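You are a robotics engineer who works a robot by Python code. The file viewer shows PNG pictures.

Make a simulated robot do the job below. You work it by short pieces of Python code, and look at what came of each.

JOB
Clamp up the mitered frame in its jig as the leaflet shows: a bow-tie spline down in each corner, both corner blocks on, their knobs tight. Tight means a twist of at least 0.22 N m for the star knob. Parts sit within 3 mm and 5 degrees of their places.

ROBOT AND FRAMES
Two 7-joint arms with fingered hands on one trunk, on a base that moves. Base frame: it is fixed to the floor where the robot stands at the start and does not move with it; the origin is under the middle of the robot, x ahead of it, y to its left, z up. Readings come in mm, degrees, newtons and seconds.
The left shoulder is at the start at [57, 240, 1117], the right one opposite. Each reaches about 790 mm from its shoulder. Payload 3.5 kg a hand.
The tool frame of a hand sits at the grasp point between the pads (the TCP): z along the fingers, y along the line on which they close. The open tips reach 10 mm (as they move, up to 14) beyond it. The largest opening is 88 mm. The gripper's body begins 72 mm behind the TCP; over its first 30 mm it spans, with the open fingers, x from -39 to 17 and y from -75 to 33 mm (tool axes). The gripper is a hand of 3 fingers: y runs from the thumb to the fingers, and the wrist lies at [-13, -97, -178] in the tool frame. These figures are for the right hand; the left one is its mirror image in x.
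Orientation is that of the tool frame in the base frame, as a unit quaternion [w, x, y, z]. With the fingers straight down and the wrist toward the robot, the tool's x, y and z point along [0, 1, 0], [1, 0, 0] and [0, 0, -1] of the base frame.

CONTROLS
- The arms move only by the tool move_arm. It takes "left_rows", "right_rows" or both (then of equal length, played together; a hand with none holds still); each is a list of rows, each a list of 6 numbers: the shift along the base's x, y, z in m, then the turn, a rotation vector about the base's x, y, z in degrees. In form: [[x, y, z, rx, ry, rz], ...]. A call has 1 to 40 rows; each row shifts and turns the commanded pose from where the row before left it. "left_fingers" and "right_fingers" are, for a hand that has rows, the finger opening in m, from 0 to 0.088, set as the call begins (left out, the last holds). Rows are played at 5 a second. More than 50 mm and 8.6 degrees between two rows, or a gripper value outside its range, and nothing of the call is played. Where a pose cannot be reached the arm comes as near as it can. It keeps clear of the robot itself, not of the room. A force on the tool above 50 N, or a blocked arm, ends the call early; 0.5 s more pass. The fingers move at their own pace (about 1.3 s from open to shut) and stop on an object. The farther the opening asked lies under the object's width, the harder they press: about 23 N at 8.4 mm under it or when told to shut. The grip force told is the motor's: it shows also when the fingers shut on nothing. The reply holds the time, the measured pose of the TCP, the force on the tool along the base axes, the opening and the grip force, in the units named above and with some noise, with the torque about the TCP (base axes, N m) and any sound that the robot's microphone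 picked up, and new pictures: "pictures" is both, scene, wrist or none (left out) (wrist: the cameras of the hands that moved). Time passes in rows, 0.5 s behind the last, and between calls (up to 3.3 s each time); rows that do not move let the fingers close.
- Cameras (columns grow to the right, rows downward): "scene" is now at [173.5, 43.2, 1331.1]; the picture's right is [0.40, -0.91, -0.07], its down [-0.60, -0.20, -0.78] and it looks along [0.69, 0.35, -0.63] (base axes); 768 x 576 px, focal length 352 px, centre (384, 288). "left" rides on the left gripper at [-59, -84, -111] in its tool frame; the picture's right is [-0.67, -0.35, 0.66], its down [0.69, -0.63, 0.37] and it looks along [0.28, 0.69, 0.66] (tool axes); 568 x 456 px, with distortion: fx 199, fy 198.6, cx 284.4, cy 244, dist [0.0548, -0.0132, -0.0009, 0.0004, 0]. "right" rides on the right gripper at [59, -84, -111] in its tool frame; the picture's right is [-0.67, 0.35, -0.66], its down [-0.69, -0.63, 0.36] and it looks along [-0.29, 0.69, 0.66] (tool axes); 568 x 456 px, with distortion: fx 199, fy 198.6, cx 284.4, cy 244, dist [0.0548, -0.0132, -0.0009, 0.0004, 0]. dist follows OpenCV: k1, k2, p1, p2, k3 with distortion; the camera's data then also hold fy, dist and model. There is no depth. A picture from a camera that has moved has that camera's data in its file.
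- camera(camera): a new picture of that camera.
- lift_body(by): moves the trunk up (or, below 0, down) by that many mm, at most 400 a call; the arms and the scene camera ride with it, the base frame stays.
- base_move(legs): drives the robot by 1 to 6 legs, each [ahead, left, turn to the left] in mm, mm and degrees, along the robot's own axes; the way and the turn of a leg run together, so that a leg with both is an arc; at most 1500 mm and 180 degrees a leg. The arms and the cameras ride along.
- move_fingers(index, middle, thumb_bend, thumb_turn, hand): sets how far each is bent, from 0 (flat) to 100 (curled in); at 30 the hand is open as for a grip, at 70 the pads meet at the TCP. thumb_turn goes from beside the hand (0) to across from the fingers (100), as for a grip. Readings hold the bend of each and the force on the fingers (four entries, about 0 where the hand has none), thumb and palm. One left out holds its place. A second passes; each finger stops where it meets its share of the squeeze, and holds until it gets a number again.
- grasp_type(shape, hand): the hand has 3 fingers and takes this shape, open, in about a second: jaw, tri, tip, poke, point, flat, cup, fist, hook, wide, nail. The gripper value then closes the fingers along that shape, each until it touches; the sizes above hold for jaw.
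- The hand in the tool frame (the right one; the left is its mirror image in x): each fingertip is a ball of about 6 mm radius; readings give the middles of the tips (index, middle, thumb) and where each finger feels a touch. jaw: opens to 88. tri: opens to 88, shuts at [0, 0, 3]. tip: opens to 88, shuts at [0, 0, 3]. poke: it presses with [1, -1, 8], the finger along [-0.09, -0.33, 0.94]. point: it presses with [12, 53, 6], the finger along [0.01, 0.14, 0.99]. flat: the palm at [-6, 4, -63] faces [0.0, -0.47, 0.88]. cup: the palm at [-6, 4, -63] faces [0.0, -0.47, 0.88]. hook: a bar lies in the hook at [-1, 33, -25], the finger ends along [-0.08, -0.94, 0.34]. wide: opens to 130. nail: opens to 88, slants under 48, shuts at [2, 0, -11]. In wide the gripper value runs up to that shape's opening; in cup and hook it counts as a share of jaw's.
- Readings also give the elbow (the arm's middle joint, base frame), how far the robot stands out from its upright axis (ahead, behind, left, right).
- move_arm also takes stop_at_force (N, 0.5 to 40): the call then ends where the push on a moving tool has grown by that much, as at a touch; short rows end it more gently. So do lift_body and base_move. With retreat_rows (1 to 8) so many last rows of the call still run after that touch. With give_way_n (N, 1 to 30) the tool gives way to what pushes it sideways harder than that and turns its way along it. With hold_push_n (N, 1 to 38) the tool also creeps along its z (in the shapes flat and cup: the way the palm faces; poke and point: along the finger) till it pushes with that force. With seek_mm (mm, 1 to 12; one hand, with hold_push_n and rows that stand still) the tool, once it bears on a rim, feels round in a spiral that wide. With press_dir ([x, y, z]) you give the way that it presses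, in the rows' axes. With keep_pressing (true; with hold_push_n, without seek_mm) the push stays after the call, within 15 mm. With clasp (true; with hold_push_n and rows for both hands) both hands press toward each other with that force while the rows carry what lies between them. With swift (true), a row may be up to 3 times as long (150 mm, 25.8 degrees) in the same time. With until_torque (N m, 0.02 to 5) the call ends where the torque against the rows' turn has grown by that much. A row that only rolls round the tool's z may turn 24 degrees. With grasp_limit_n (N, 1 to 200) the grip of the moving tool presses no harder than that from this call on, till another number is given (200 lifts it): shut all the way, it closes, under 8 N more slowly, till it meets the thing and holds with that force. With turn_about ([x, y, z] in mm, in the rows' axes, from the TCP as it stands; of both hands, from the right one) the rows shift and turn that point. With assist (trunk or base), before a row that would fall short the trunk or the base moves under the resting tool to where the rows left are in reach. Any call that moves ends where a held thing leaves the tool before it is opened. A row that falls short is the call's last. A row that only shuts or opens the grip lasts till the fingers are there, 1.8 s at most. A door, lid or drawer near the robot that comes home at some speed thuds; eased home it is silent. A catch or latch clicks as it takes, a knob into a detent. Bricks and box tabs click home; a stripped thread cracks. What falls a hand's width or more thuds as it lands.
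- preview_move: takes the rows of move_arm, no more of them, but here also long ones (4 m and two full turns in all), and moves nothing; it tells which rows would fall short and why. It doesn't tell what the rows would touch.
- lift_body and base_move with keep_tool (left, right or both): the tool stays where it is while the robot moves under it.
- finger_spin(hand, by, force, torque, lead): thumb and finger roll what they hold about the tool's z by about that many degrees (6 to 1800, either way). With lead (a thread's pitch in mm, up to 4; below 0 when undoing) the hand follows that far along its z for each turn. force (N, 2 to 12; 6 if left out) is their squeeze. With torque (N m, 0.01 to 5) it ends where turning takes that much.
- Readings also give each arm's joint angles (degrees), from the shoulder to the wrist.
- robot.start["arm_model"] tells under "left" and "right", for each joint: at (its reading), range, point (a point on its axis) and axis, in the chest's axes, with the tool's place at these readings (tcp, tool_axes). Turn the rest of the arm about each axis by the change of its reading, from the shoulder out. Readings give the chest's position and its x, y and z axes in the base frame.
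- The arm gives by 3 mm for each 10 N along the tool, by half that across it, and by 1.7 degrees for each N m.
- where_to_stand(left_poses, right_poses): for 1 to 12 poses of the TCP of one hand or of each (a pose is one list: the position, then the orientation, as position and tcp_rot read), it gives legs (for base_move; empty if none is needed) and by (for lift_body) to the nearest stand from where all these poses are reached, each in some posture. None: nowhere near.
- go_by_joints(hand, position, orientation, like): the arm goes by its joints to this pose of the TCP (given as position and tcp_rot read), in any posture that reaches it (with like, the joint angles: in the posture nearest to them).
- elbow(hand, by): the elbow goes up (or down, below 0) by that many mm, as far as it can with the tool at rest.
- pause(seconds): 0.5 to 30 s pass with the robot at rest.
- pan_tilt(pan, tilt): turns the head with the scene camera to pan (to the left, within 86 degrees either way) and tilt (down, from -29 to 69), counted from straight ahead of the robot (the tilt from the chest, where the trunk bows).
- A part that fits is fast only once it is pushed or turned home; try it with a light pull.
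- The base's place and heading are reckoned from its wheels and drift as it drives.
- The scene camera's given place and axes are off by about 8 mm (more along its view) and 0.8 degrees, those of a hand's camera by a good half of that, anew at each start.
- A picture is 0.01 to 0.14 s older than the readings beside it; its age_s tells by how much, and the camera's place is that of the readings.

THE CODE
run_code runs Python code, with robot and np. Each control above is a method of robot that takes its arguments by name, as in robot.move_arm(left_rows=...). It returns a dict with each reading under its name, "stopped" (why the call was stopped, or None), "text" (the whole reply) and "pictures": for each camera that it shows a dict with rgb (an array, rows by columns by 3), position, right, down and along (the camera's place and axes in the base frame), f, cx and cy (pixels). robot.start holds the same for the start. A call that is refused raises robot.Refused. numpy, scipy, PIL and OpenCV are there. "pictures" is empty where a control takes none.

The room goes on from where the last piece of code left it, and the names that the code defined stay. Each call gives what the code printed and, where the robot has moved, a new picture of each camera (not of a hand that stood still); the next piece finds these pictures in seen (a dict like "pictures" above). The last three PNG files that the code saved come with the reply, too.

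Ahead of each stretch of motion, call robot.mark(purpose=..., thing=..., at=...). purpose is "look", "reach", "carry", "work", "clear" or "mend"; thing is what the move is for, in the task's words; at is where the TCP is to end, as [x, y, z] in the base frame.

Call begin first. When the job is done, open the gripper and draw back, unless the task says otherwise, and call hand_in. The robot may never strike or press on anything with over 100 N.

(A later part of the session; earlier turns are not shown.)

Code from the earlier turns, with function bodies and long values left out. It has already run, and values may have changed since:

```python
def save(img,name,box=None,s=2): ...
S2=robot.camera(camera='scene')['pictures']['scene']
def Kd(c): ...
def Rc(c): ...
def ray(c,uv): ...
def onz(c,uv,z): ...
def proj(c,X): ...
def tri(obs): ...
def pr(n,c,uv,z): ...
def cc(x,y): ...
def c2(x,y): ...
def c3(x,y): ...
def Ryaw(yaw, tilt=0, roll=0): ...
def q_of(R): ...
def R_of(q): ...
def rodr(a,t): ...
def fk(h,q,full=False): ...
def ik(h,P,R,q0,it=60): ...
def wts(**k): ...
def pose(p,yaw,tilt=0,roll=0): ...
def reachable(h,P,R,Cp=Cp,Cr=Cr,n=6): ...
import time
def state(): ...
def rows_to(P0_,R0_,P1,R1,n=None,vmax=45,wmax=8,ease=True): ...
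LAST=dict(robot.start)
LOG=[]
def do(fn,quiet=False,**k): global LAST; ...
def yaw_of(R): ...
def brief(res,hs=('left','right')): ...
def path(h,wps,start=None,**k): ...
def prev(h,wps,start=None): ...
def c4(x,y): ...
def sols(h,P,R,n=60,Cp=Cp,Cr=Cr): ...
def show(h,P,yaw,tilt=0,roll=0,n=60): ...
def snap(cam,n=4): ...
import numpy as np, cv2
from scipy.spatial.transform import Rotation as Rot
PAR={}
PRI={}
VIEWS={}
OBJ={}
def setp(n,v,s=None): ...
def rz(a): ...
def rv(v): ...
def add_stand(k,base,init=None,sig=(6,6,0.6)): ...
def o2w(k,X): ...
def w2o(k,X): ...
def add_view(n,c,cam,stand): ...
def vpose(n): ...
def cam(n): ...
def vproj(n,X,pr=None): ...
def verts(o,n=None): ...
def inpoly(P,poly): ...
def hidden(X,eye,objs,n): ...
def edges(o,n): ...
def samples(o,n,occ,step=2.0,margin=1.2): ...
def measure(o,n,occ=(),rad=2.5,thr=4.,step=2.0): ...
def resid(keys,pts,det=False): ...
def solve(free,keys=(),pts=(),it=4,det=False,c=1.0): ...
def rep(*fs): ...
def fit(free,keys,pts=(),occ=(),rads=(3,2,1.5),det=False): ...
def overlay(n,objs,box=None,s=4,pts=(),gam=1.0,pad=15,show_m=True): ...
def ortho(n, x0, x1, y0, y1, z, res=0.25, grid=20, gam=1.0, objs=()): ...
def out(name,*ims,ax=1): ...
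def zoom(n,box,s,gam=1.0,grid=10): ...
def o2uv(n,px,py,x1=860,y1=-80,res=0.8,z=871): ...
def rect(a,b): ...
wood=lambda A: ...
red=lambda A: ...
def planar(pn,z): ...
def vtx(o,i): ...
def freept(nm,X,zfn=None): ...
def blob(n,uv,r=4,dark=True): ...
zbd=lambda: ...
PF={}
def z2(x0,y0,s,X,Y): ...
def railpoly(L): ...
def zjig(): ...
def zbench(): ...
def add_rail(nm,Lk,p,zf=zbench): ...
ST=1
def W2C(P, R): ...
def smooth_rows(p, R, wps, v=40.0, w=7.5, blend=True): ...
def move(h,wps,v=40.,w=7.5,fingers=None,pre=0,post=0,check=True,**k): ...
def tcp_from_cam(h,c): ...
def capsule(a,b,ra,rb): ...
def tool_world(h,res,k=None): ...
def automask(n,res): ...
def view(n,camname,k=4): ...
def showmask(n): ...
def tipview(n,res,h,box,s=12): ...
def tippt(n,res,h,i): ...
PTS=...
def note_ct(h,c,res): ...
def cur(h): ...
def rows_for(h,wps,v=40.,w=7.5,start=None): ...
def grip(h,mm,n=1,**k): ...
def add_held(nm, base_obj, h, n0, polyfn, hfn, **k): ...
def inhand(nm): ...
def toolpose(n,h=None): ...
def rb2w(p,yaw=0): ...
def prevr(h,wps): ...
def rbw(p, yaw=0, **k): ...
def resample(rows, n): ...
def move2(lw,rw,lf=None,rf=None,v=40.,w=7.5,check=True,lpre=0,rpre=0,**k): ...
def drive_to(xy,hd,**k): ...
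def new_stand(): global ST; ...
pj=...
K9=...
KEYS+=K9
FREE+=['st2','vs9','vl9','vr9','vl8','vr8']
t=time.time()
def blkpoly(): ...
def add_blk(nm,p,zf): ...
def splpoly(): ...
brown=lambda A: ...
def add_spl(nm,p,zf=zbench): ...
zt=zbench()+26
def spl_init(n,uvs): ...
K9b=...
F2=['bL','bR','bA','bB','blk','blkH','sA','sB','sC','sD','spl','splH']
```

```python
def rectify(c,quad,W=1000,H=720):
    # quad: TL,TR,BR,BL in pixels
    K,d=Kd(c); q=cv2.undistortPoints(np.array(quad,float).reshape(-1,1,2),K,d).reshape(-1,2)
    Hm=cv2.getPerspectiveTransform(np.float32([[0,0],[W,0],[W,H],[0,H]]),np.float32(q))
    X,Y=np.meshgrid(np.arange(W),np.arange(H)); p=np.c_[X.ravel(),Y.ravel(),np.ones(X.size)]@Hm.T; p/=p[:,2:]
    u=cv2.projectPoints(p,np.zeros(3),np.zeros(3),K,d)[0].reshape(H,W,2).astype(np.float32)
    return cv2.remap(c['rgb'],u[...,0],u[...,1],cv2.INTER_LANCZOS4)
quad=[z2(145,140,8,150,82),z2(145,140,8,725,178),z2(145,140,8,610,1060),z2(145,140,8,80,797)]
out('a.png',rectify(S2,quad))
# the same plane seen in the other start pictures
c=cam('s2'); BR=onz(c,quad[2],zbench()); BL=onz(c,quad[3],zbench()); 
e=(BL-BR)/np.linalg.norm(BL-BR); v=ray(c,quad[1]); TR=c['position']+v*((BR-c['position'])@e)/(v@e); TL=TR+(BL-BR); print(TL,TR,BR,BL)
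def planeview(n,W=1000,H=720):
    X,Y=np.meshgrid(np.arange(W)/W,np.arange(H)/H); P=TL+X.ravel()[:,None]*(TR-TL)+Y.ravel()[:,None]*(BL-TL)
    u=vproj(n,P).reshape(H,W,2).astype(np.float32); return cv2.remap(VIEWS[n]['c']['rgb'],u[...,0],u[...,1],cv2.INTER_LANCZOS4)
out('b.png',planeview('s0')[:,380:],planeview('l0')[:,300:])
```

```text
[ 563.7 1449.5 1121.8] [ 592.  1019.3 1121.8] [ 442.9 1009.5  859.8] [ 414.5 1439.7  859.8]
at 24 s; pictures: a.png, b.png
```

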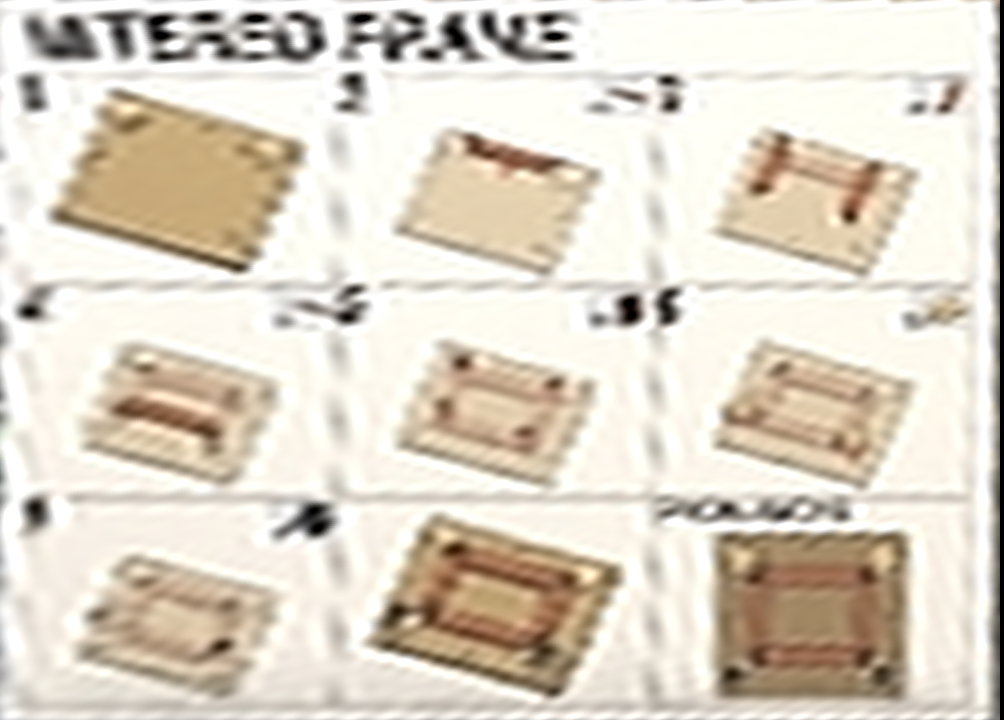

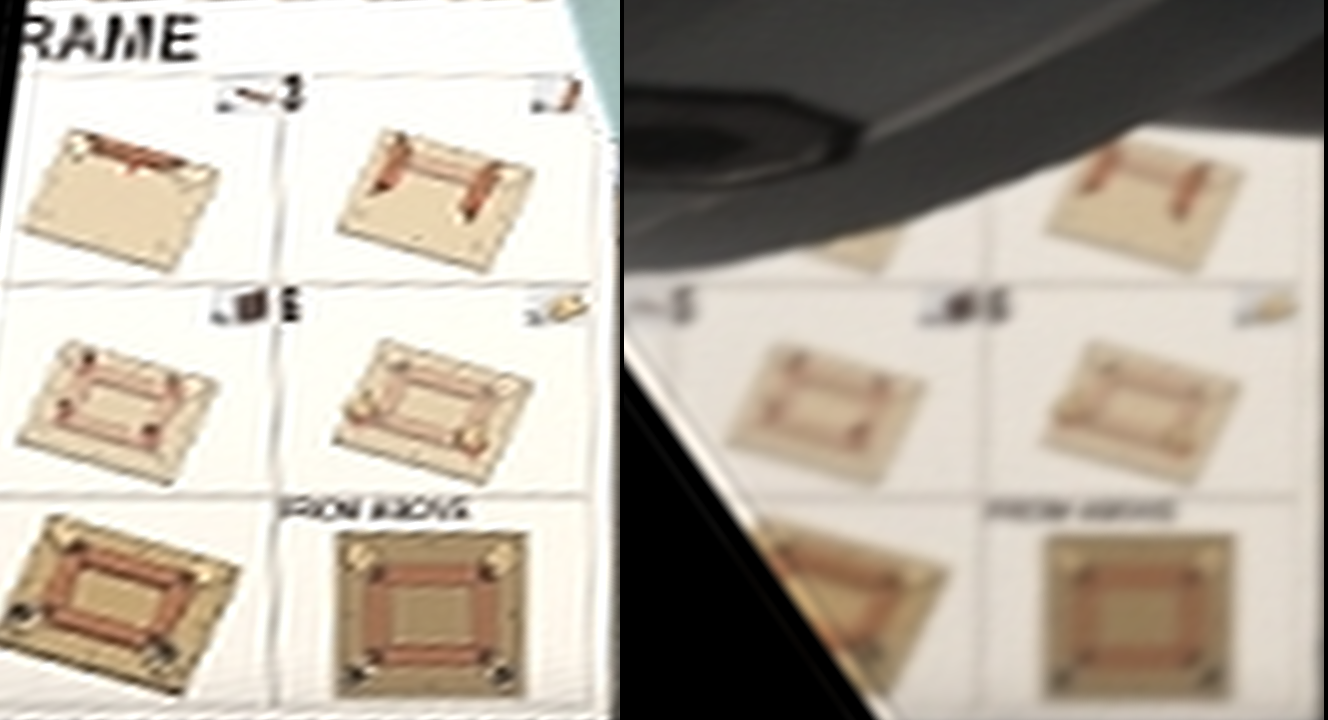

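```python
KEYS+=K9b; FREE+=F2
x,y,a=PAR['r1']; G=np.array([x,y,872.])
robot.mark(purpose="reach",thing="long frame rail (back)",at=list(w2o(ST,G)))
res=move('left',[(G+[-8,2,60],Ryaw(a)),(G+[0,0,30],Ryaw(a)),(G,Ryaw(a))],v=30,fingers=54)
if res:
    print(tool_world('left',LAST)[0]-G,res['left_fingertips'],res['left_finger forces'])
    view('l10','left'); out('a.png',overlay('l10',['r1','bL','jig'],box=[150,100,500,440],s=3,gam=0.8))
```

```text
t 26.1 stopped None base [176.8, 478.7, 3.6] chest [203.7, 480.4, 1120.7]
  left [791.8, 680.5, 870.1] yaw 4.1 z [0.0, 0.0, -1.0] F [-0.4, -0.1, -0.4] T [0.04, -0.02, 0.01] w 55.0 g 0.1
  >> ["left joints allow a turn about the tool's z of: [110.0, -100.0]"]
[-1.2  0.4 -1.9] [[-5.7, 32.6, 4.3], [8.7, 32.2, 3.3], [0.5, -34.1, 1.9]] [0.1, 0.0, 0.1, 0.1, 0.0, 0.1]
at 26 s; pictures: scene, left, a.png
```

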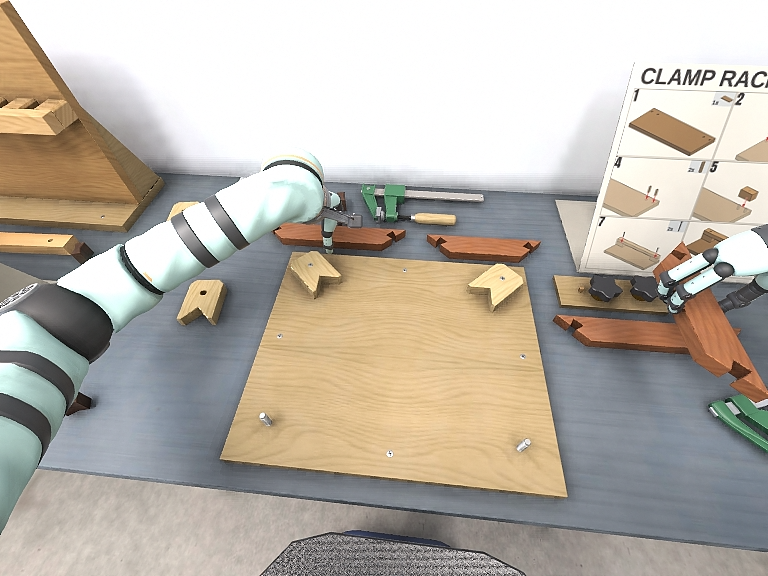

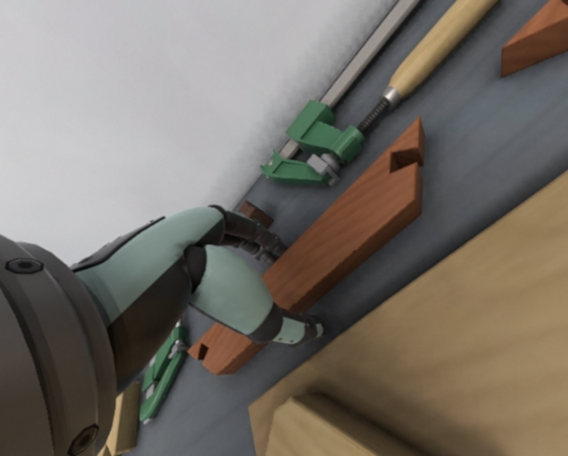

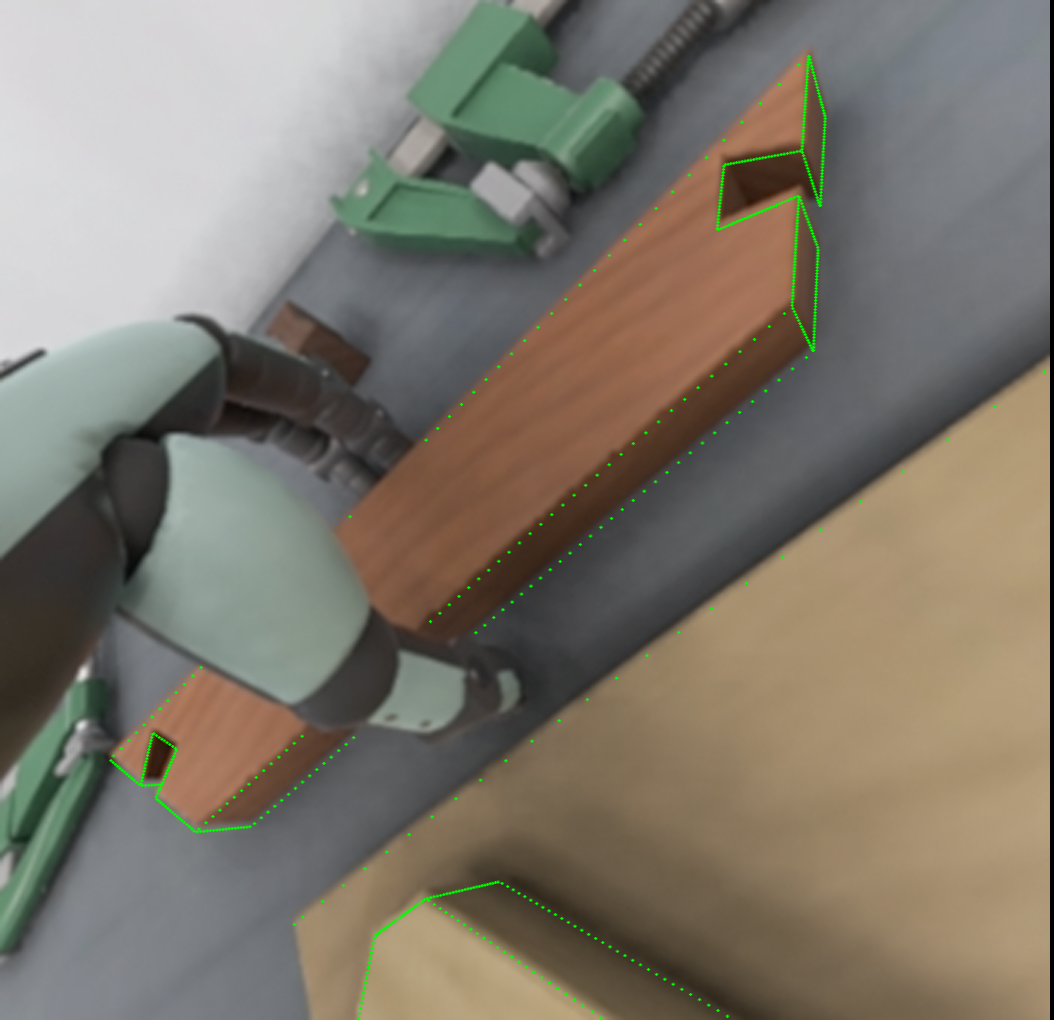

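```python
K10=[('r1','l10'),('bL','l10'),('jig','l10'),('r2','l10'),('sC','l10')]
fit(['vl10','mleft'],K10,occ=['jig','bL'],rads=(4,3))
KEYS+=K10; FREE+=['vl10']
t=time.time(); fit(FREE,KEYS,PTS,occ=['jig'],rads=(1.5,)); resid(K10,(),True); print(time.time()-t)
rep('mright','mscene','mleft','st2','zb','jig','jigD','r1','bL','bR','W','T','Ll','Ls','sock','vl10','vl9','vl8')
res=grip('left',28)
view('l11','left')
add_held('h1l','r1','left','l11',lambda:railpoly(PAR['Ll'][0]),lambda:PAR['T'][0],wbot=0.7)
fit(['h1l'],[('h1l','l11')],rads=(4,3,2,1.5),det=True); rep('h1l'); print(res.get('left_touch'))
out('a.png',overlay('l11',['h1l','bL','jig'],box=[150,100,500,440],s=3,gam=0.8))
```

```text
r1 l10 292 rms 0.28 med 0.15
   bL l10 92 rms 0.48 med 0.30
   jig l10 28 rms 0.41 med 0.19
   r2 l10 84 rms 0.16 med 0.11
   sC l10 41 rms 0.47 med 0.14
6.7155680656433105
mright [-0.28, 2.01, 3.26, -0.26, 0.41, -0.09] +- [0.47, 0.34, 0.6, 0.05, 0.06, 0.05]
mscene [-8.86, -7.73, -3.01, -0.43, -0.23, -1.15] +- [0.45, 0.53, 0.57, 0.04, 0.05, 0.04]
mleft [0.72, -1.32, 1.76, -0.01, 0.16, 0.15] +- [0.43, 0.45, 0.67, 0.06, 0.05, 0.05]
st2 [-1.64, -4.37, -0.36] +- [0.54, 0.59, 0.05]
zb [860.45] +- [0.65]
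jig [586.74, 523.16, 3.83] +- [0.74, 0.59, 0.05]
jigD [329.35, 389.21, 17.25] +- [0.3, 0.36, 0.14]
r1 [792.91, 671.04, 3.92] +- [0.94, 0.73, 0.07]
bL [678.09, 659.78, 48.87] +- [0.88, 0.69, 0.12]
bR [695.42, 399.66, -40.84] +- [0.73, 0.56, 0.26]
W [39.78] +- [0.06]
T [17.12] +- [0.09]
Ll [259.21] +- [0.27]
Ls [199.45] +- [0.27]
sock [28.11, 5.03, 7.76, 13.27] +- [0.08, 0.09, 0.12, 0.08]
vl10 [-0.03, 0.36, 0.11, 0.01, -0.03, 0.02] +- [0.23, 0.24, 0.22, 0.06, 0.05, 0.05]
vl9 [0.17, -0.13, -0.22, 0.03, 0.05, -0.05] +- [0.23, 0.24, 0.21, 0.05, 0.05, 0.05]
vl8 [0.17, -0.13, -0.22, -0.02, 0.04, 0.02] +- [0.26, 0.26, 0.23, 0.05, 0.06, 0.05]
t 27.4 stopped None base [176.8, 478.7, 3.7] chest [203.9, 480.5, 1120.7]
  left [791.7, 680.5, 869.9] yaw 4.1 z [0.0, 0.0, -1.0] F [-0.1, -0.8, -0.1] T [0.0, 0.0, -0.05] w 31.6 g 18.5
  >> ["left joints allow a turn about the tool's z of: [110.0, -100.0]"]
  tips [[-4.7, 23.4, 2.8], [9.9, 22.1, 2.4], [0.6, -24.1, 1.8]] [13.2, 7.5, 0.0, 0.0, 20.7, 0.1]
   h1l l11 290 rms 0.25 med 0.14
h1l [-1.91, -0.25, 0.26, -0.02, 0.45, 1.53] +- [0.1, 0.11, 0.1, 0.09, 0.18, 0.07]
[[-3.6, 20.3, 3.5], [9.8, 19.9, 2.9], [-0.1, -20.5, 2.3]]
at 27 s; pictures: scene, left, a.png
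```

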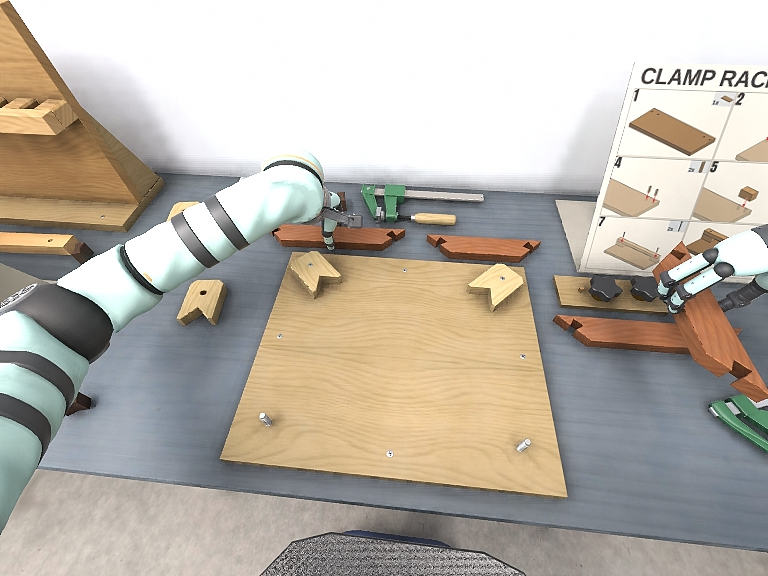

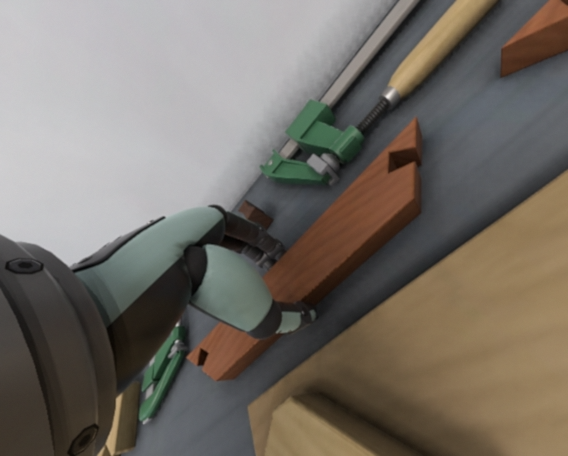

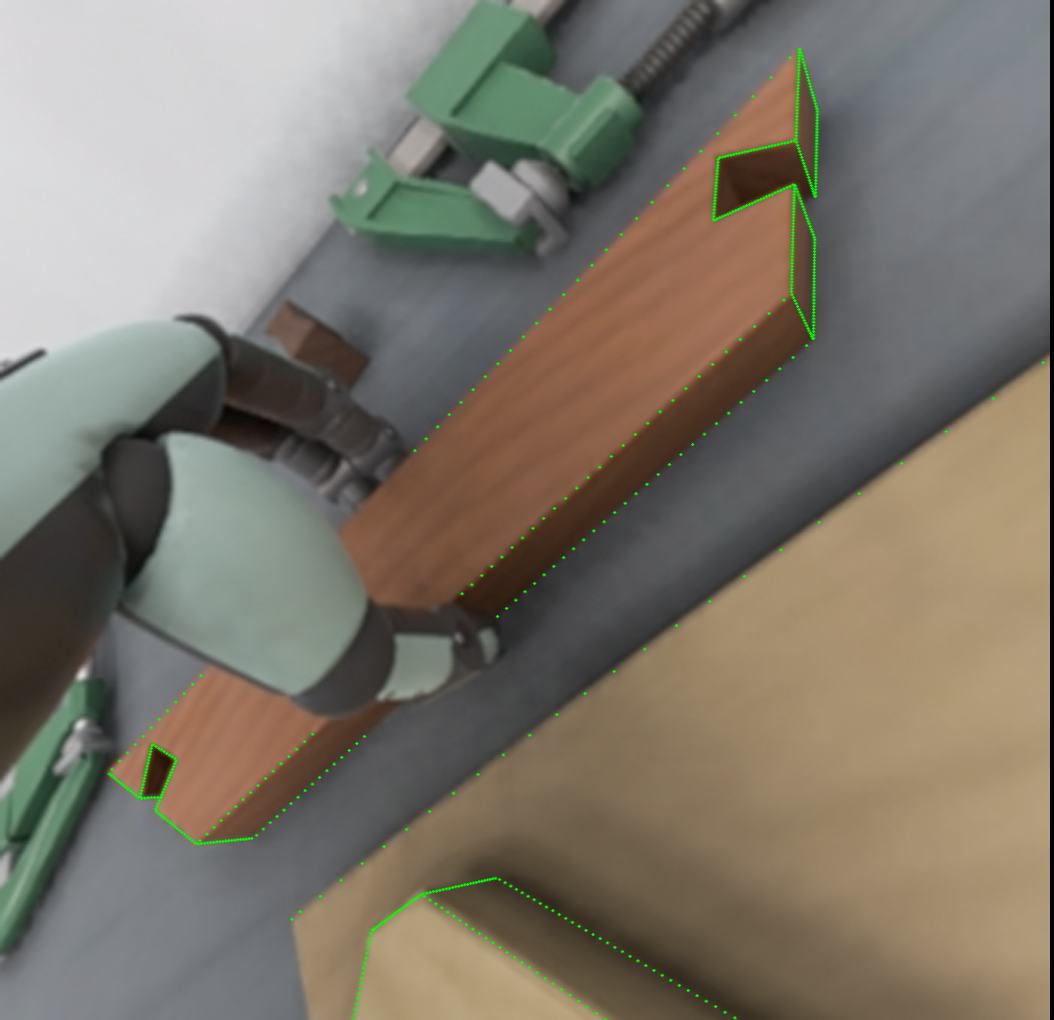

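```python
PRI['jigD']=(np.array([330,390,17.5]),np.array([.15,.15,1]))
solve(FREE,KEYS,PTS,it=2); rep('mright','mscene','mleft','st2','zb','jig','jigD','bL','bR','W','T','Ll','Ls','sock','spl','splH','blk','blkH')
def JF():
    # frame centre and heading from the fixed notches
    a=PAR['bL'][:2]; b=PAR['bR'][:2]; hd=np.degrees(np.arctan2(-(a-b)[0],(a-b)[1])); return (a+b)/2,hd,np.linalg.norm(a-b)
m,hd,dd=JF(); print(m,hd,dd, rz(-PAR['jig'][2])[:2,:2]@(m-PAR['jig'][:2]))
def J2W(u,v,z=0):
    j=PAR['jig']; return np.array([j[0],j[1],zjig()])+rz(j[2])@np.array([u,v,z],float)
def W2J(P): 
    j=PAR['jig']; return rz(-j[2])@(np.array(P,float)-[j[0],j[1],zjig()])
def tool_for(nm,u,v,z,yaw):
    Ri,ti=inhand(nm); Rp=rz(PAR['jig'][2]+yaw); Rt=Rp@Ri.T; return J2W(u,v,z)-Rt@ti,Rt
def part_in_jig(nm,n):
    poly,h,R,t=OBJ[nm]['fn'](n); Rj=rz(-PAR['jig'][2])@R; e=Rot.from_matrix(Rj).as_euler('ZYX',degrees=True)
    return np.r_[W2J(t),e]
fit(['h1l'],[('h1l','l11')],rads=(1.5,))
print('bL',W2J(np.r_[PAR['bL'][:2],0])[:2].round(2).tolist(),'bR',W2J(np.r_[PAR['bR'][:2],0])[:2].round(2).tolist())
Pt,Rt=tool_for('h1l',77,0,25,0)
robot.mark(purpose="carry",thing="long frame rail (back)",at=list(w2o(ST,tool_for('h1l',80,0,0,0)[0])))
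P,R=tool_world('left',LAST)
res=move('left',[(P+[0,0,22],R),(P+[-10,-12,55],R),(Pt+[25,35,15],Rt),(Pt,Rt)],v=28)
if res:
    view('l12','left'); view('s12','scene'); VIEWS['s12']['mate']={'left':'l12'}
    fit(['h1l'],[('h1l','l12')],rads=(4,3,2,1.5),det=True); rep('h1l')
    out('a.png',overlay('l12',['h1l','bL','bR','jig'],box=[130,30,530,440],s=3,gam=0.8)); out('b.png',overlay('s12',['h1l','bL','bR'],box=[270,220,560,340],s=5))
```

```text
mright [-0.63, 2.13, 3.49, -0.26, 0.43, -0.08] +- [0.44, 0.34, 0.59, 0.06, 0.06, 0.05]
mscene [-9.12, -7.43, -3.14, -0.43, -0.23, -1.14] +- [0.44, 0.51, 0.55, 0.04, 0.05, 0.04]
mleft [0.57, -0.89, 2.21, -0.02, 0.15, 0.15] +- [0.41, 0.47, 0.63, 0.06, 0.05, 0.05]
st2 [-1.11, -3.77, -0.37] +- [0.47, 0.53, 0.05]
zb [859.74] +- [0.58]
jig [587.23, 524.15, 3.82] +- [0.69, 0.45, 0.06]
jigD [329.94, 389.93, 17.22] +- [0.12, 0.13, 0.14]
bL [678.76, 660.97, 48.86] +- [0.8, 0.52, 0.12]
bR [696.04, 400.4, -40.85] +- [0.64, 0.5, 0.26]
W [39.84] +- [0.05]
T [17.15] +- [0.09]
Ll [259.61] +- [0.21]
Ls [199.77] +- [0.23]
sock [28.15, 5.03, 7.77, 13.29] +- [0.08, 0.09, 0.12, 0.08]
spl [12.75, 7.44, 4.42] +- [0.11, 0.1, 0.25]
splH [26.57] +- [0.2]
blk [20.29, 51.82, 53.2, 7.89] +- [0.13, 0.09, 0.13, 0.13]
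blkH [19.74] +- [0.15]
[687.4 530.7] 3.793130968594607 261.1406897578319 [100.4  -0.2]
bL [100.45, 130.42] bR [100.31, -130.72]
t 29.6 stopped stopped in row 9 (left hand): the held thing left the tool; the commanded pose is now the measured one base [176.8, 478.7, 3.6] chest [203.8, 480.9, 1120.7]
  left [695.6, 576.2, 931.2] yaw 3.4 z [0.011, 0.003, -1.0] F [-0.3, 0.0, -0.5] T [-0.02, 0.01, 0.0] w 23.7 g 0.1
  >> ["left joints allow a turn about the tool's z of: [150.0, -40.0]", 'stopped in row 9 (left hand): the held thing left the tool; the commanded pose is now the measured one']
   h1l l12 52 rms 0.77 med 0.48
h1l [-0.87, -1.05, -1.12, 0.78, 3.53, 1.9] +- [1.15, 0.58, 1.67, 0.64, 0.81, 0.45]
at 30 s; pictures: scene, left, a.png, b.png
```

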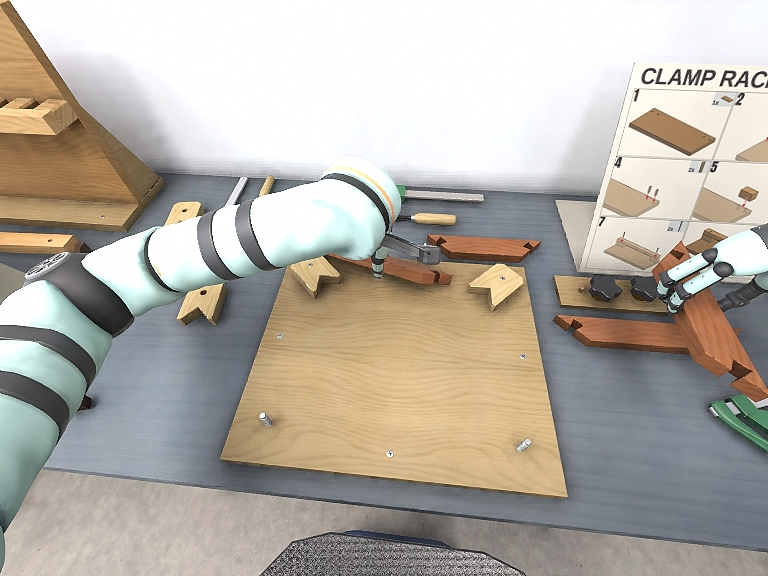

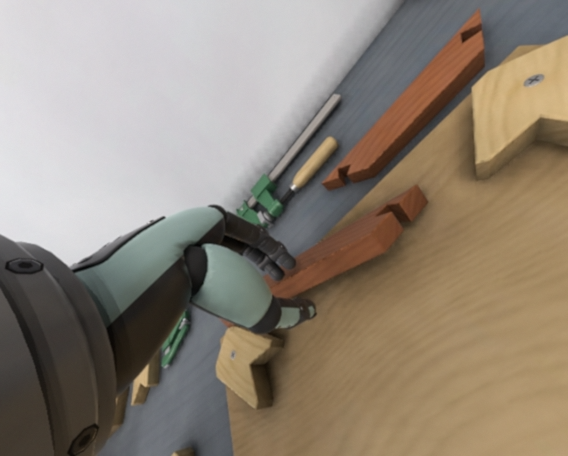

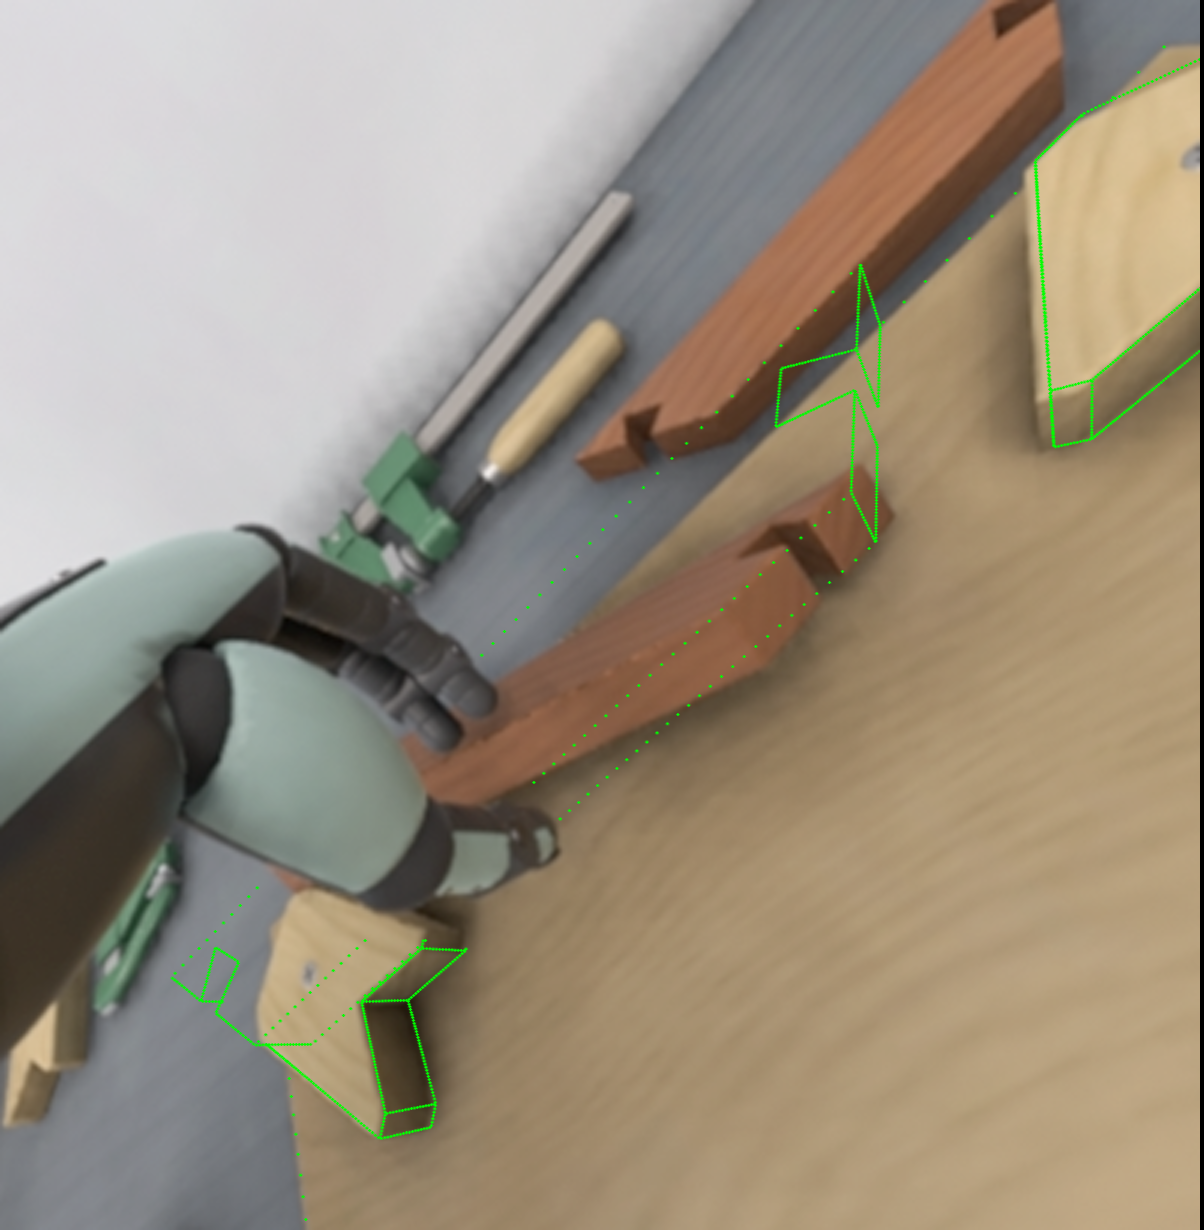

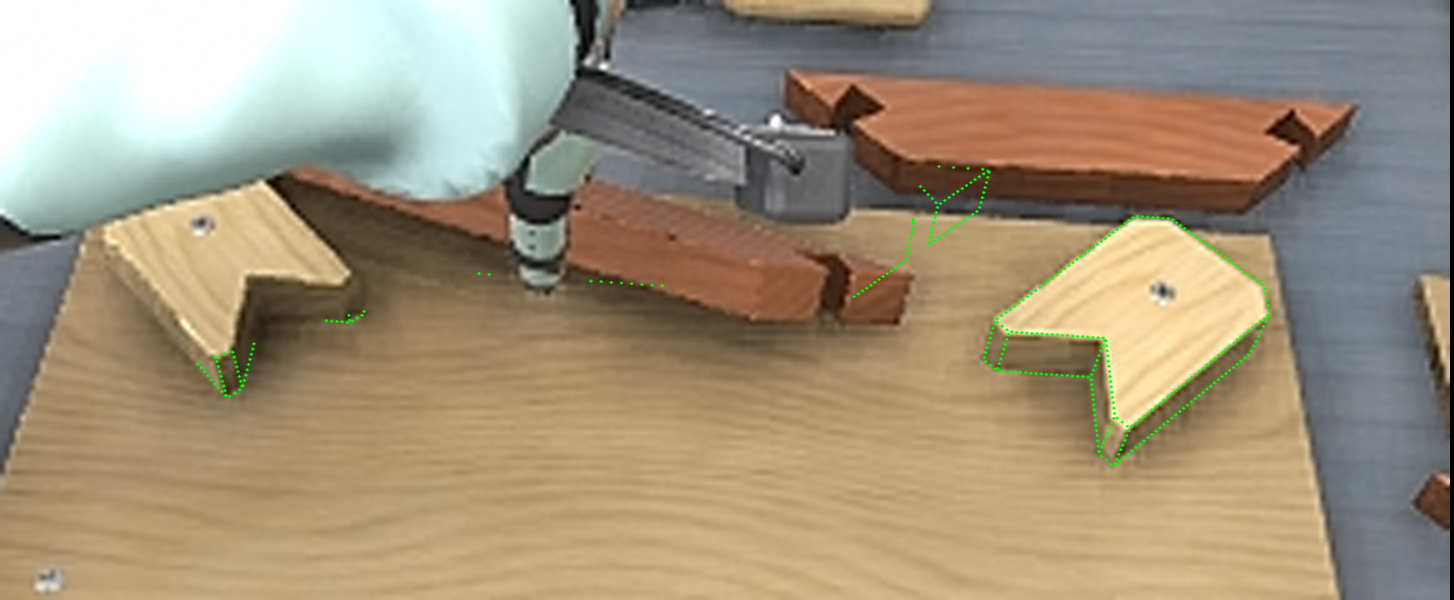

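```python
print(LOG[-1][2]['text'])
print(np.array(LOG[-1][1]['left_rows'])[:,:3]*1000)
view('l13','left'); view('s13','scene'); view('r13','right')
out('a.png',zoom('l13',[190,150,470,420],4,gam=0.8,grid=20)); out('b.png',zoom('s13',[270,220,560,340],5,grid=20)); out('c.png',zoom('r13',[290,130,400,230],9,grid=20))
```

```text
time: 29.6
left_position: [695.6, 576.2, 931.2]
left_tcp_rot: [0.003, 0.686, 0.728, 0.005]
left_ft_force: [-0.3, 0.0, -0.5]
left_torque: [-0.02, 0.01, 0.0]
left_width: 23.7
left_grasp_force: 0.1
left_shape: jaw
left_bend: [57.0, 58.0, 59.0, 100.0]
left_finger forces: [0.0, 0.0, 0.1, 0.0, 0.1, 0.0]
left_fingertips: [[-5.1, 20.3, 4.3], [8.8, 18.9, 3.7], [0.6, -20.9, 2.1]]
left_joint angles: [71.5, 38.7, -51.3, 112.5, 80.1, -121.2, 113.9]
left_elbow: [505.1, 846.4, 1031.9]
right_position: [628.5, 211.1, 999.2]
right_tcp_rot: [0.001, -0.036, 0.999, 0.0]
right_ft_force: [-0.3, 0.1, 0.3]
right_torque: [-0.01, -0.05, -0.02]
right_width: 34.6
right_grasp_force: 12.5
right_shape: jaw
right_bend: [55.0, 54.0, 55.0, 100.0]
right_finger forces: [6.8, 5.5, 0.1, 0.1, 12.3, 0.0]
right_fingertips: [[4.9, 22.7, 2.6], [-9.3, 22.6, 3.4], [0.0, -23.7, 2.4]]
right_touch: [[5.2, 20.5, 3.6], [-9.7, 20.3, 3.6], [-0.2, -19.9, 2.6]]
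right_joint angles: [41.9, 72.9, -8.2, 105.5, 151.0, -113.4, -13.6]
right_elbow: [412.8, -10.2, 1059.9]
left joints allow a turn about the tool's z of: [150.0, -40.0]
trunk travel left (down, up): [-199.0, 255.0]
robot x, y, heading: [176.8, 478.7, 3.6]
stands out: [573.0, 261.0, 410.0, 581.0]
chest position: [203.8, 480.9, 1120.7]
chest axes: [[0.9823, 0.0644, -0.1757], [-0.0654, 0.9979, 0.0003], [0.1753, 0.0112, 0.9845]]
head pan, tilt: [5.1, 41.9]
stopped in row 9 (left hand): the held thing left the tool; the commanded pose is now the measured one
[[ -0.2   0.5  13.2]
 [ -5.1  -5.7  24.6]
 [-10.4 -11.8  16.9]
 [-18.1 -19.1   0.8]
 [-18.1 -19.1   0.8]
 [-18.1 -19.1   0.8]
 [-18.1 -19.1   0.8]
 [-17.2 -19.4  -1.4]
 [-14.3 -20.3  -8.7]
 [ -7.2 -10.2  -4.3]]
at 30 s; pictures: a.png, b.png, c.png
```

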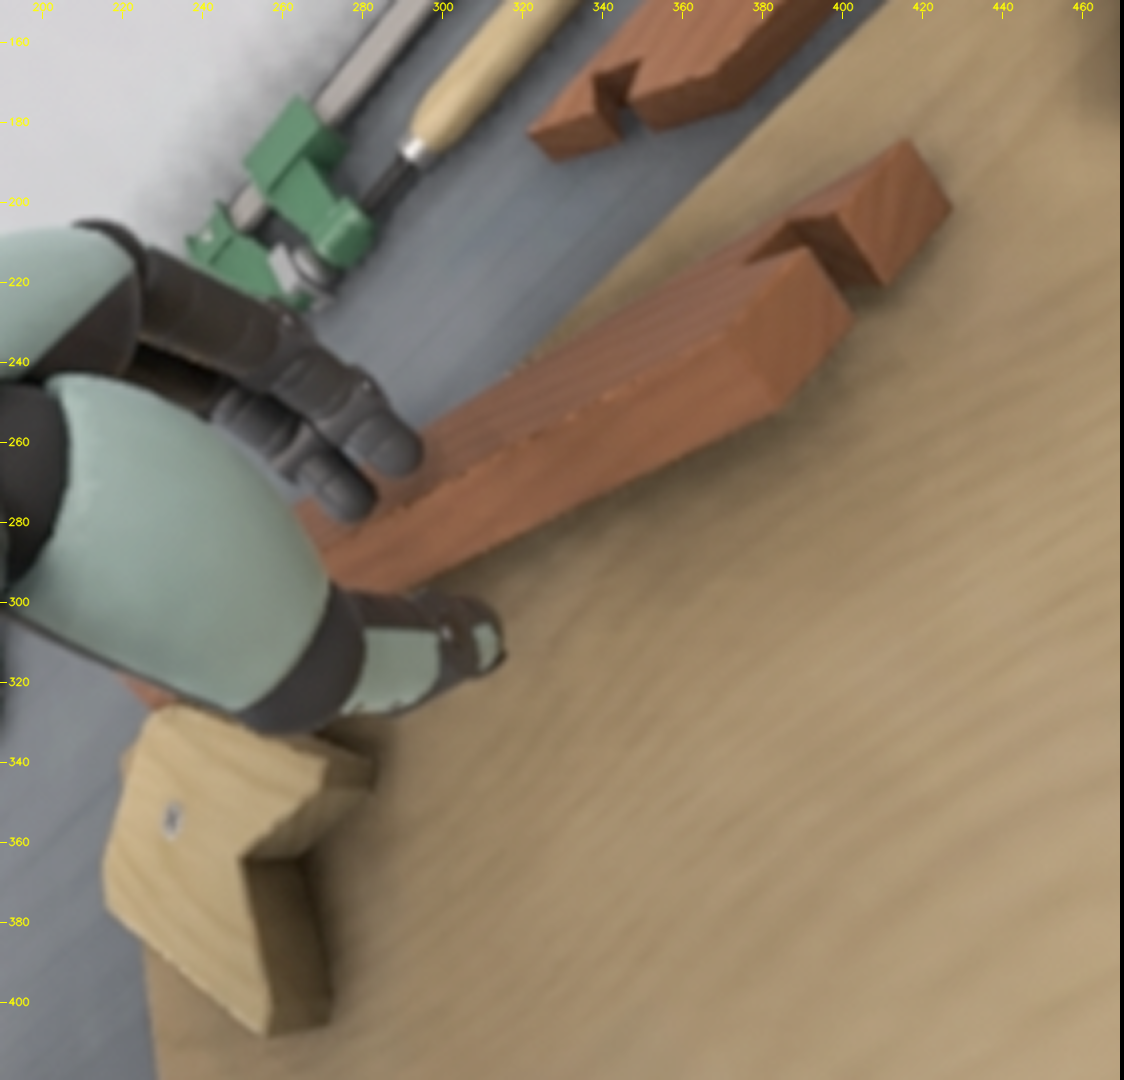

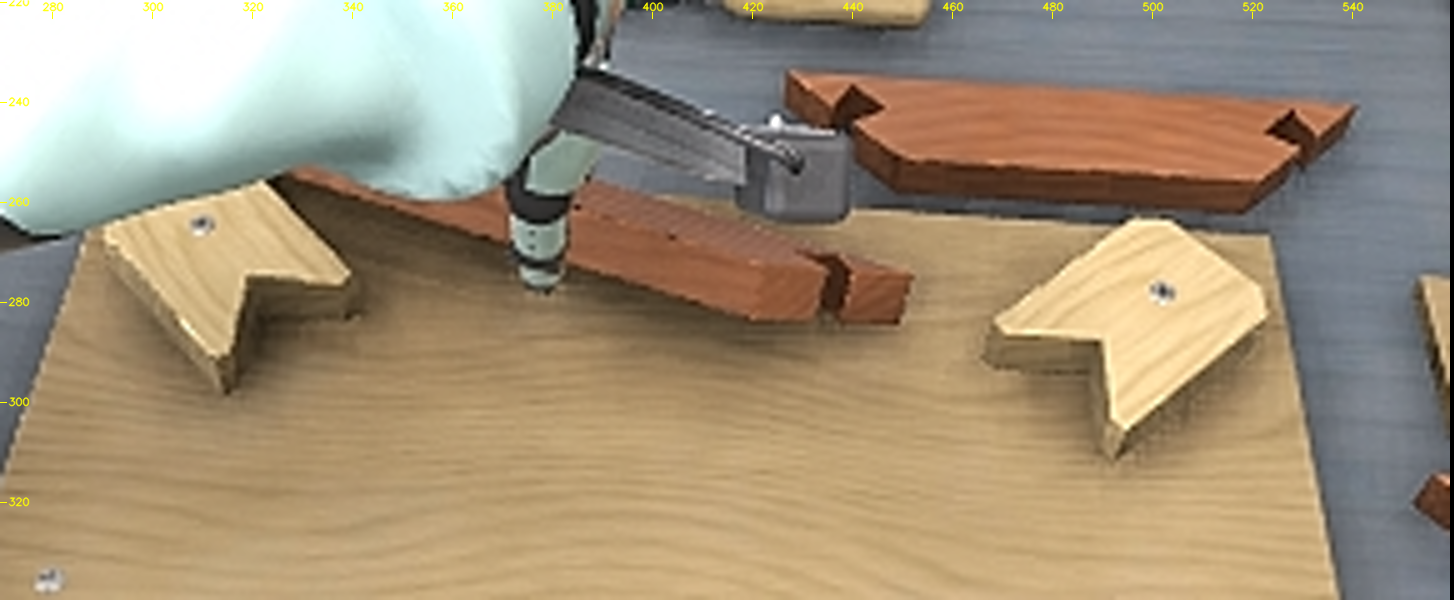

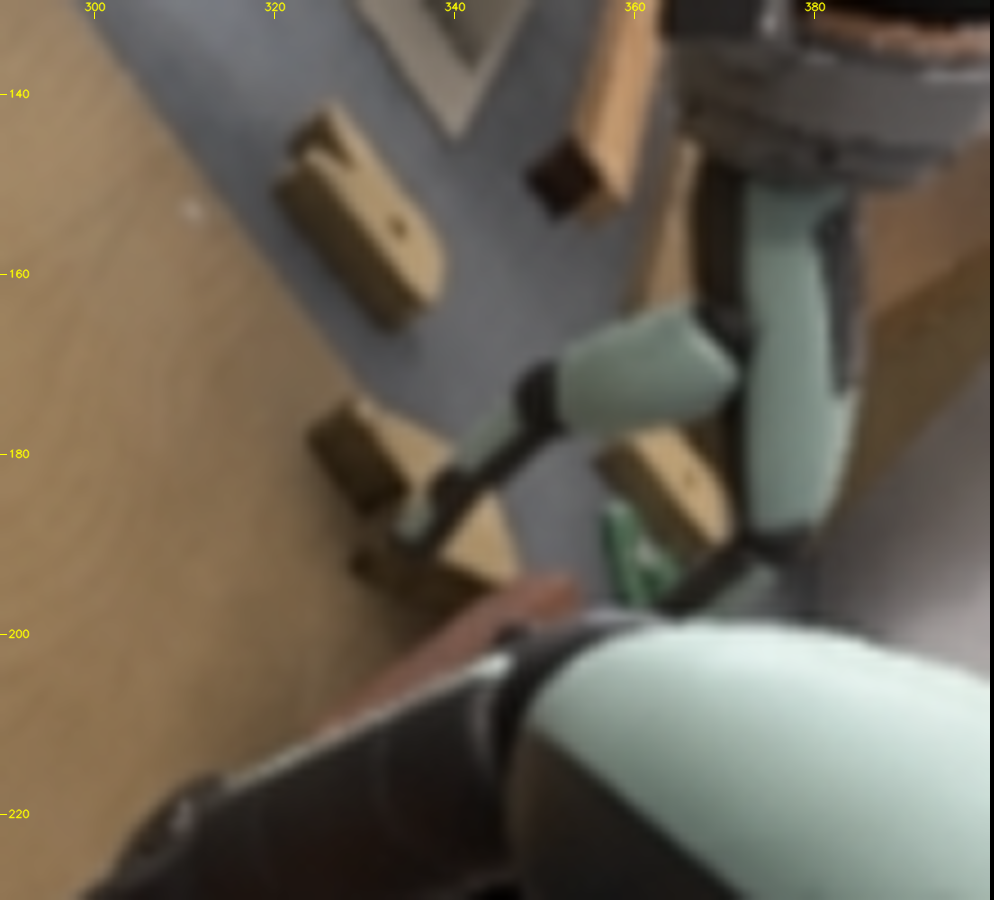

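```python
setp('r1t',[720,590,880,-12,30,0],[30,30,30,30,30,30])
def fn6(pn,Lk): 
    def fn(n):
        p=PAR[pn]; return railpoly(PAR[Lk][0]),PAR['T'][0],Rot.from_euler('ZYX',p[3:],degrees=True).as_matrix(),p[:3]
    return fn
OBJ['r1t']=dict(fn=fn6('r1t','Ll'),col=red,nobot=(1,2,3,7,8,9),novert=(2,3,8,9),wbot=0.8)
fit(['vl13'],[('bL','l13'),('bR','l13'),('r2','l13')],rads=(3,2),det=True); rep('vl13','vl12')
pp=[(vtx('r1t',11),'l13',(416,184.5)),(vtx('r1t',23),'l13',(427,201.5)),(vtx('r1t',6),'l13',(374,228)),(vtx('r1t',18),'l13',(383,251)),(vtx('r1t',7),'l13',(391,212)),(vtx('r1t',19),'l13',(403,229)),
(vtx('r1t',11),'s13',(452,274.5)),(vtx('r1t',23),'s13',(449.5,284.5)),(vtx('r1t',6),'s13',(421,272)),(vtx('r1t',18),'s13',(419.5,283.5))]
pp=[(f,n,np.array(u,float),1.,'') for f,n,u in pp]
solve(['r1t'],(),pp,it=5,c=3); rep('r1t')
VIEWS['s13']['mask']=[[(270,220),(445,220),(440,265),(384,255),(384,280),(370,280),(370,262),(340,256),(270,262)]]
fit(['r1t'],[('r1t','l13'),('r1t','s13')],pp,occ=['bL'],rads=(4,3,2,1.5),det=True); rep('r1t')
print(np.array([W2J(v) for v in verts('r1t')[[0,5,6,11,12,17,18,23]]]))
out('a.png',overlay('l13',['r1t','bL'],box=[190,150,470,420],s=3,gam=0.8),overlay('s13',['r1t','bL'],box=[270,220,470,340],s=3.5))
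print('tcp in jig',W2J(tool_world('left',LAST)[0]))
```

```text
bL l13 129 rms 0.65 med 0.18
   bR l13 228 rms 0.73 med 0.28
   r2 l13 284 rms 0.25 med 0.14
vl13 [0.43, -0.95, -1.29, 0.09, 0.12, -0.0] +- [0.15, 0.13, 0.06, 0.03, 0.04, 0.02]
vl12 [0.0, 0.0, 0.0, 0.0, 0.0, 0.0] +- 
r1t [724.81, 589.17, 888.41, -13.07, 33.33, 1.64] +- [3.48, 0.79, 5.09, 1.51, 1.84, 1.94]
   r1t l13 173 rms 0.55 med 0.38
   r1t s13 115 rms 0.47 med 0.21
   pt  l13 [ 0.8 -0.8]
   pt  l13 [1.2 0.3]
   pt  l13 [-2.8  5. ]
   pt  l13 [1.8 0.5]
   pt  l13 [-0.2 -0.3]
   pt  l13 [0.5 1. ]
   pt  s13 [ 0.7 -0.2]
   pt  s13 [ 0.3 -0.1]
   pt  s13 [1.7 0.6]
   pt  s13 [ 0.5 -0.3]
r1t [722.1, 589.46, 886.32, -13.94, 34.26, -0.87] +- [0.56, 0.15, 0.8, 0.39, 0.29, 0.35]
[[202.4 172.4  10.7]
 [159.2 144.4  33.6]
 [105.8 -27.4  35.9]
 [125.3 -75.5  14. ]
 [193.1 175.1  -3.5]
 [150.  147.1  19.5]
 [ 96.5 -24.7  21.7]
 [116.1 -72.8  -0.2]]
tcp in jig [110.6  37.6  54.2]
at 30 s; pictures: a.png
```

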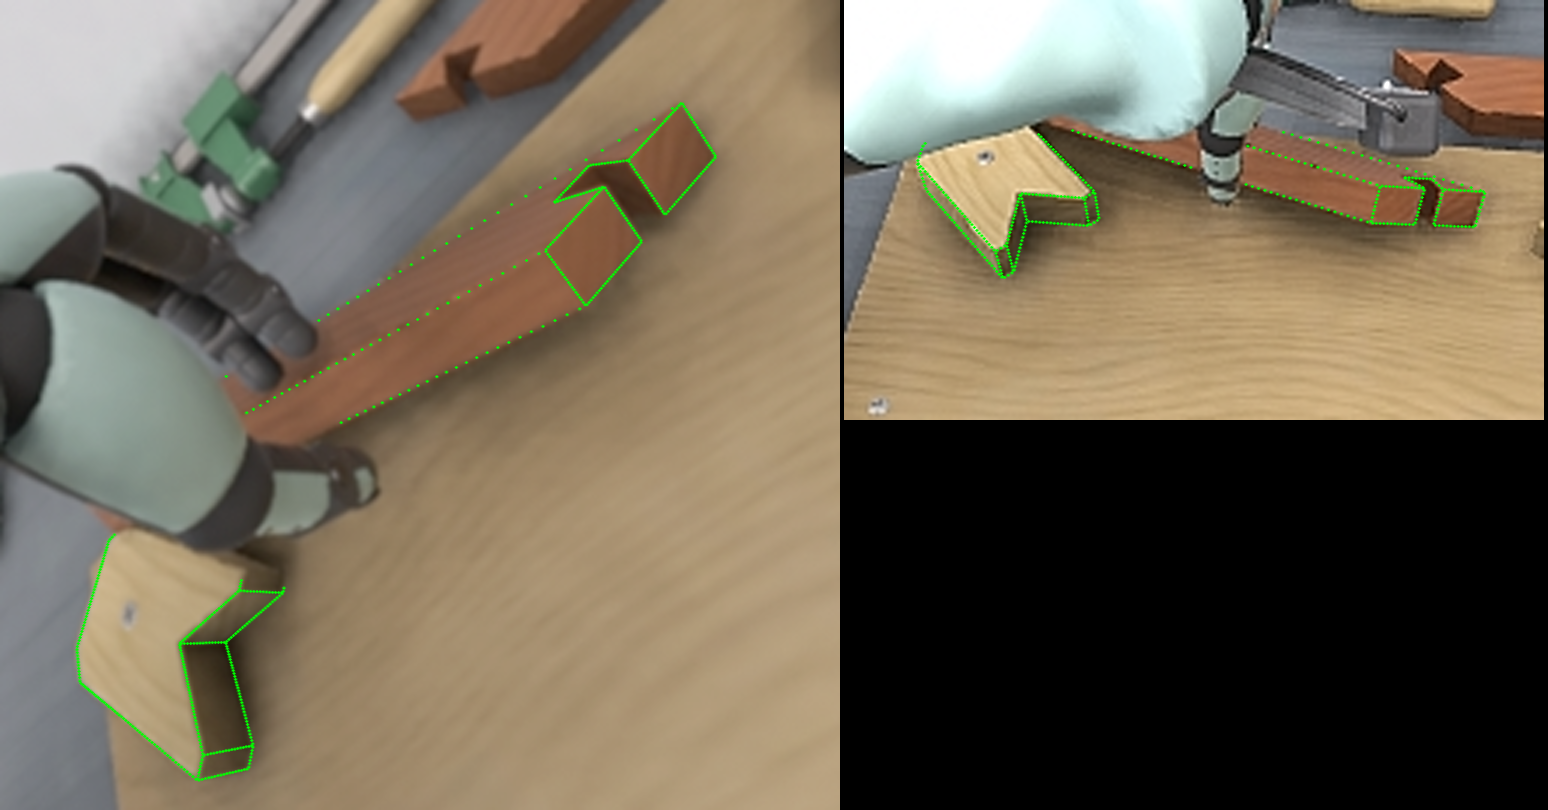

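```python
p=PAR['r1t']; a=p[3]; er=rz(a)@[1,0,0]; es=rz(a)@[0,1,0]; o=np.array([p[0],p[1],zjig()])
def RP(r,s,z): return o+er*r+es*s+[0,0,z]
robot.mark(purpose="mend",thing="long frame rail (back)",at=list(w2o(ST,RP(33,35,31))))
res=move('left',[(RP(8,20,55),Ryaw(a+5)),(RP(12,35,48),Ryaw(a)),(RP(13,35,32),Ryaw(a))],v=18,w=5,fingers=70)
if res:
    print(res['left_fingertips'],res['left_finger forces'])
    res=move('left',[(RP(33,35,31),Ryaw(a))],v=5,stop_at_force=5)
    print(res['left_fingertips'],res['left_finger forces'])
    view('l14','left'); view('s14','scene')
    out('a.png',overlay('l14',['r1t','bL'],box=[150,100,500,440],s=3,gam=0.8))
```

```text
t 31.1 stopped None base [176.8, 478.7, 3.7] chest [203.8, 480.4, 1120.7]
  left [741.9, 626.8, 909.2] yaw -13.8 z [-0.002, -0.001, -1.0] F [1.1, 0.0, -0.6] T [0.02, 0.01, -0.03] w 70.7 g 0.0
  >> ["left joints allow a turn about the tool's z of: [130.0, -70.0]"]
[[-5.1, 41.1, 3.7], [9.9, 41.9, 4.0], [0.5, -42.8, 1.6]] [0.1, 0.0, 0.0, 0.0, 0.1, 0.1]
t 32.6 stopped None base [176.8, 478.7, 3.7] chest [203.8, 480.3, 1120.7]
  left [760.4, 622.9, 906.3] yaw -13.8 z [-0.0, -0.003, -1.0] F [0.2, -0.7, 0.0] T [0.02, 0.02, 0.01] w 70.7 g 0.2
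  >> ["left joints allow a turn about the tool's z of: [110.0, -70.0]"]
[[-5.1, 41.1, 3.7], [9.9, 41.9, 4.0], [0.5, -42.8, 1.6]] [0.0, 0.0, 0.0, 0.0, 0.0, 0.0]
at 33 s; pictures: scene, left, a.png
```

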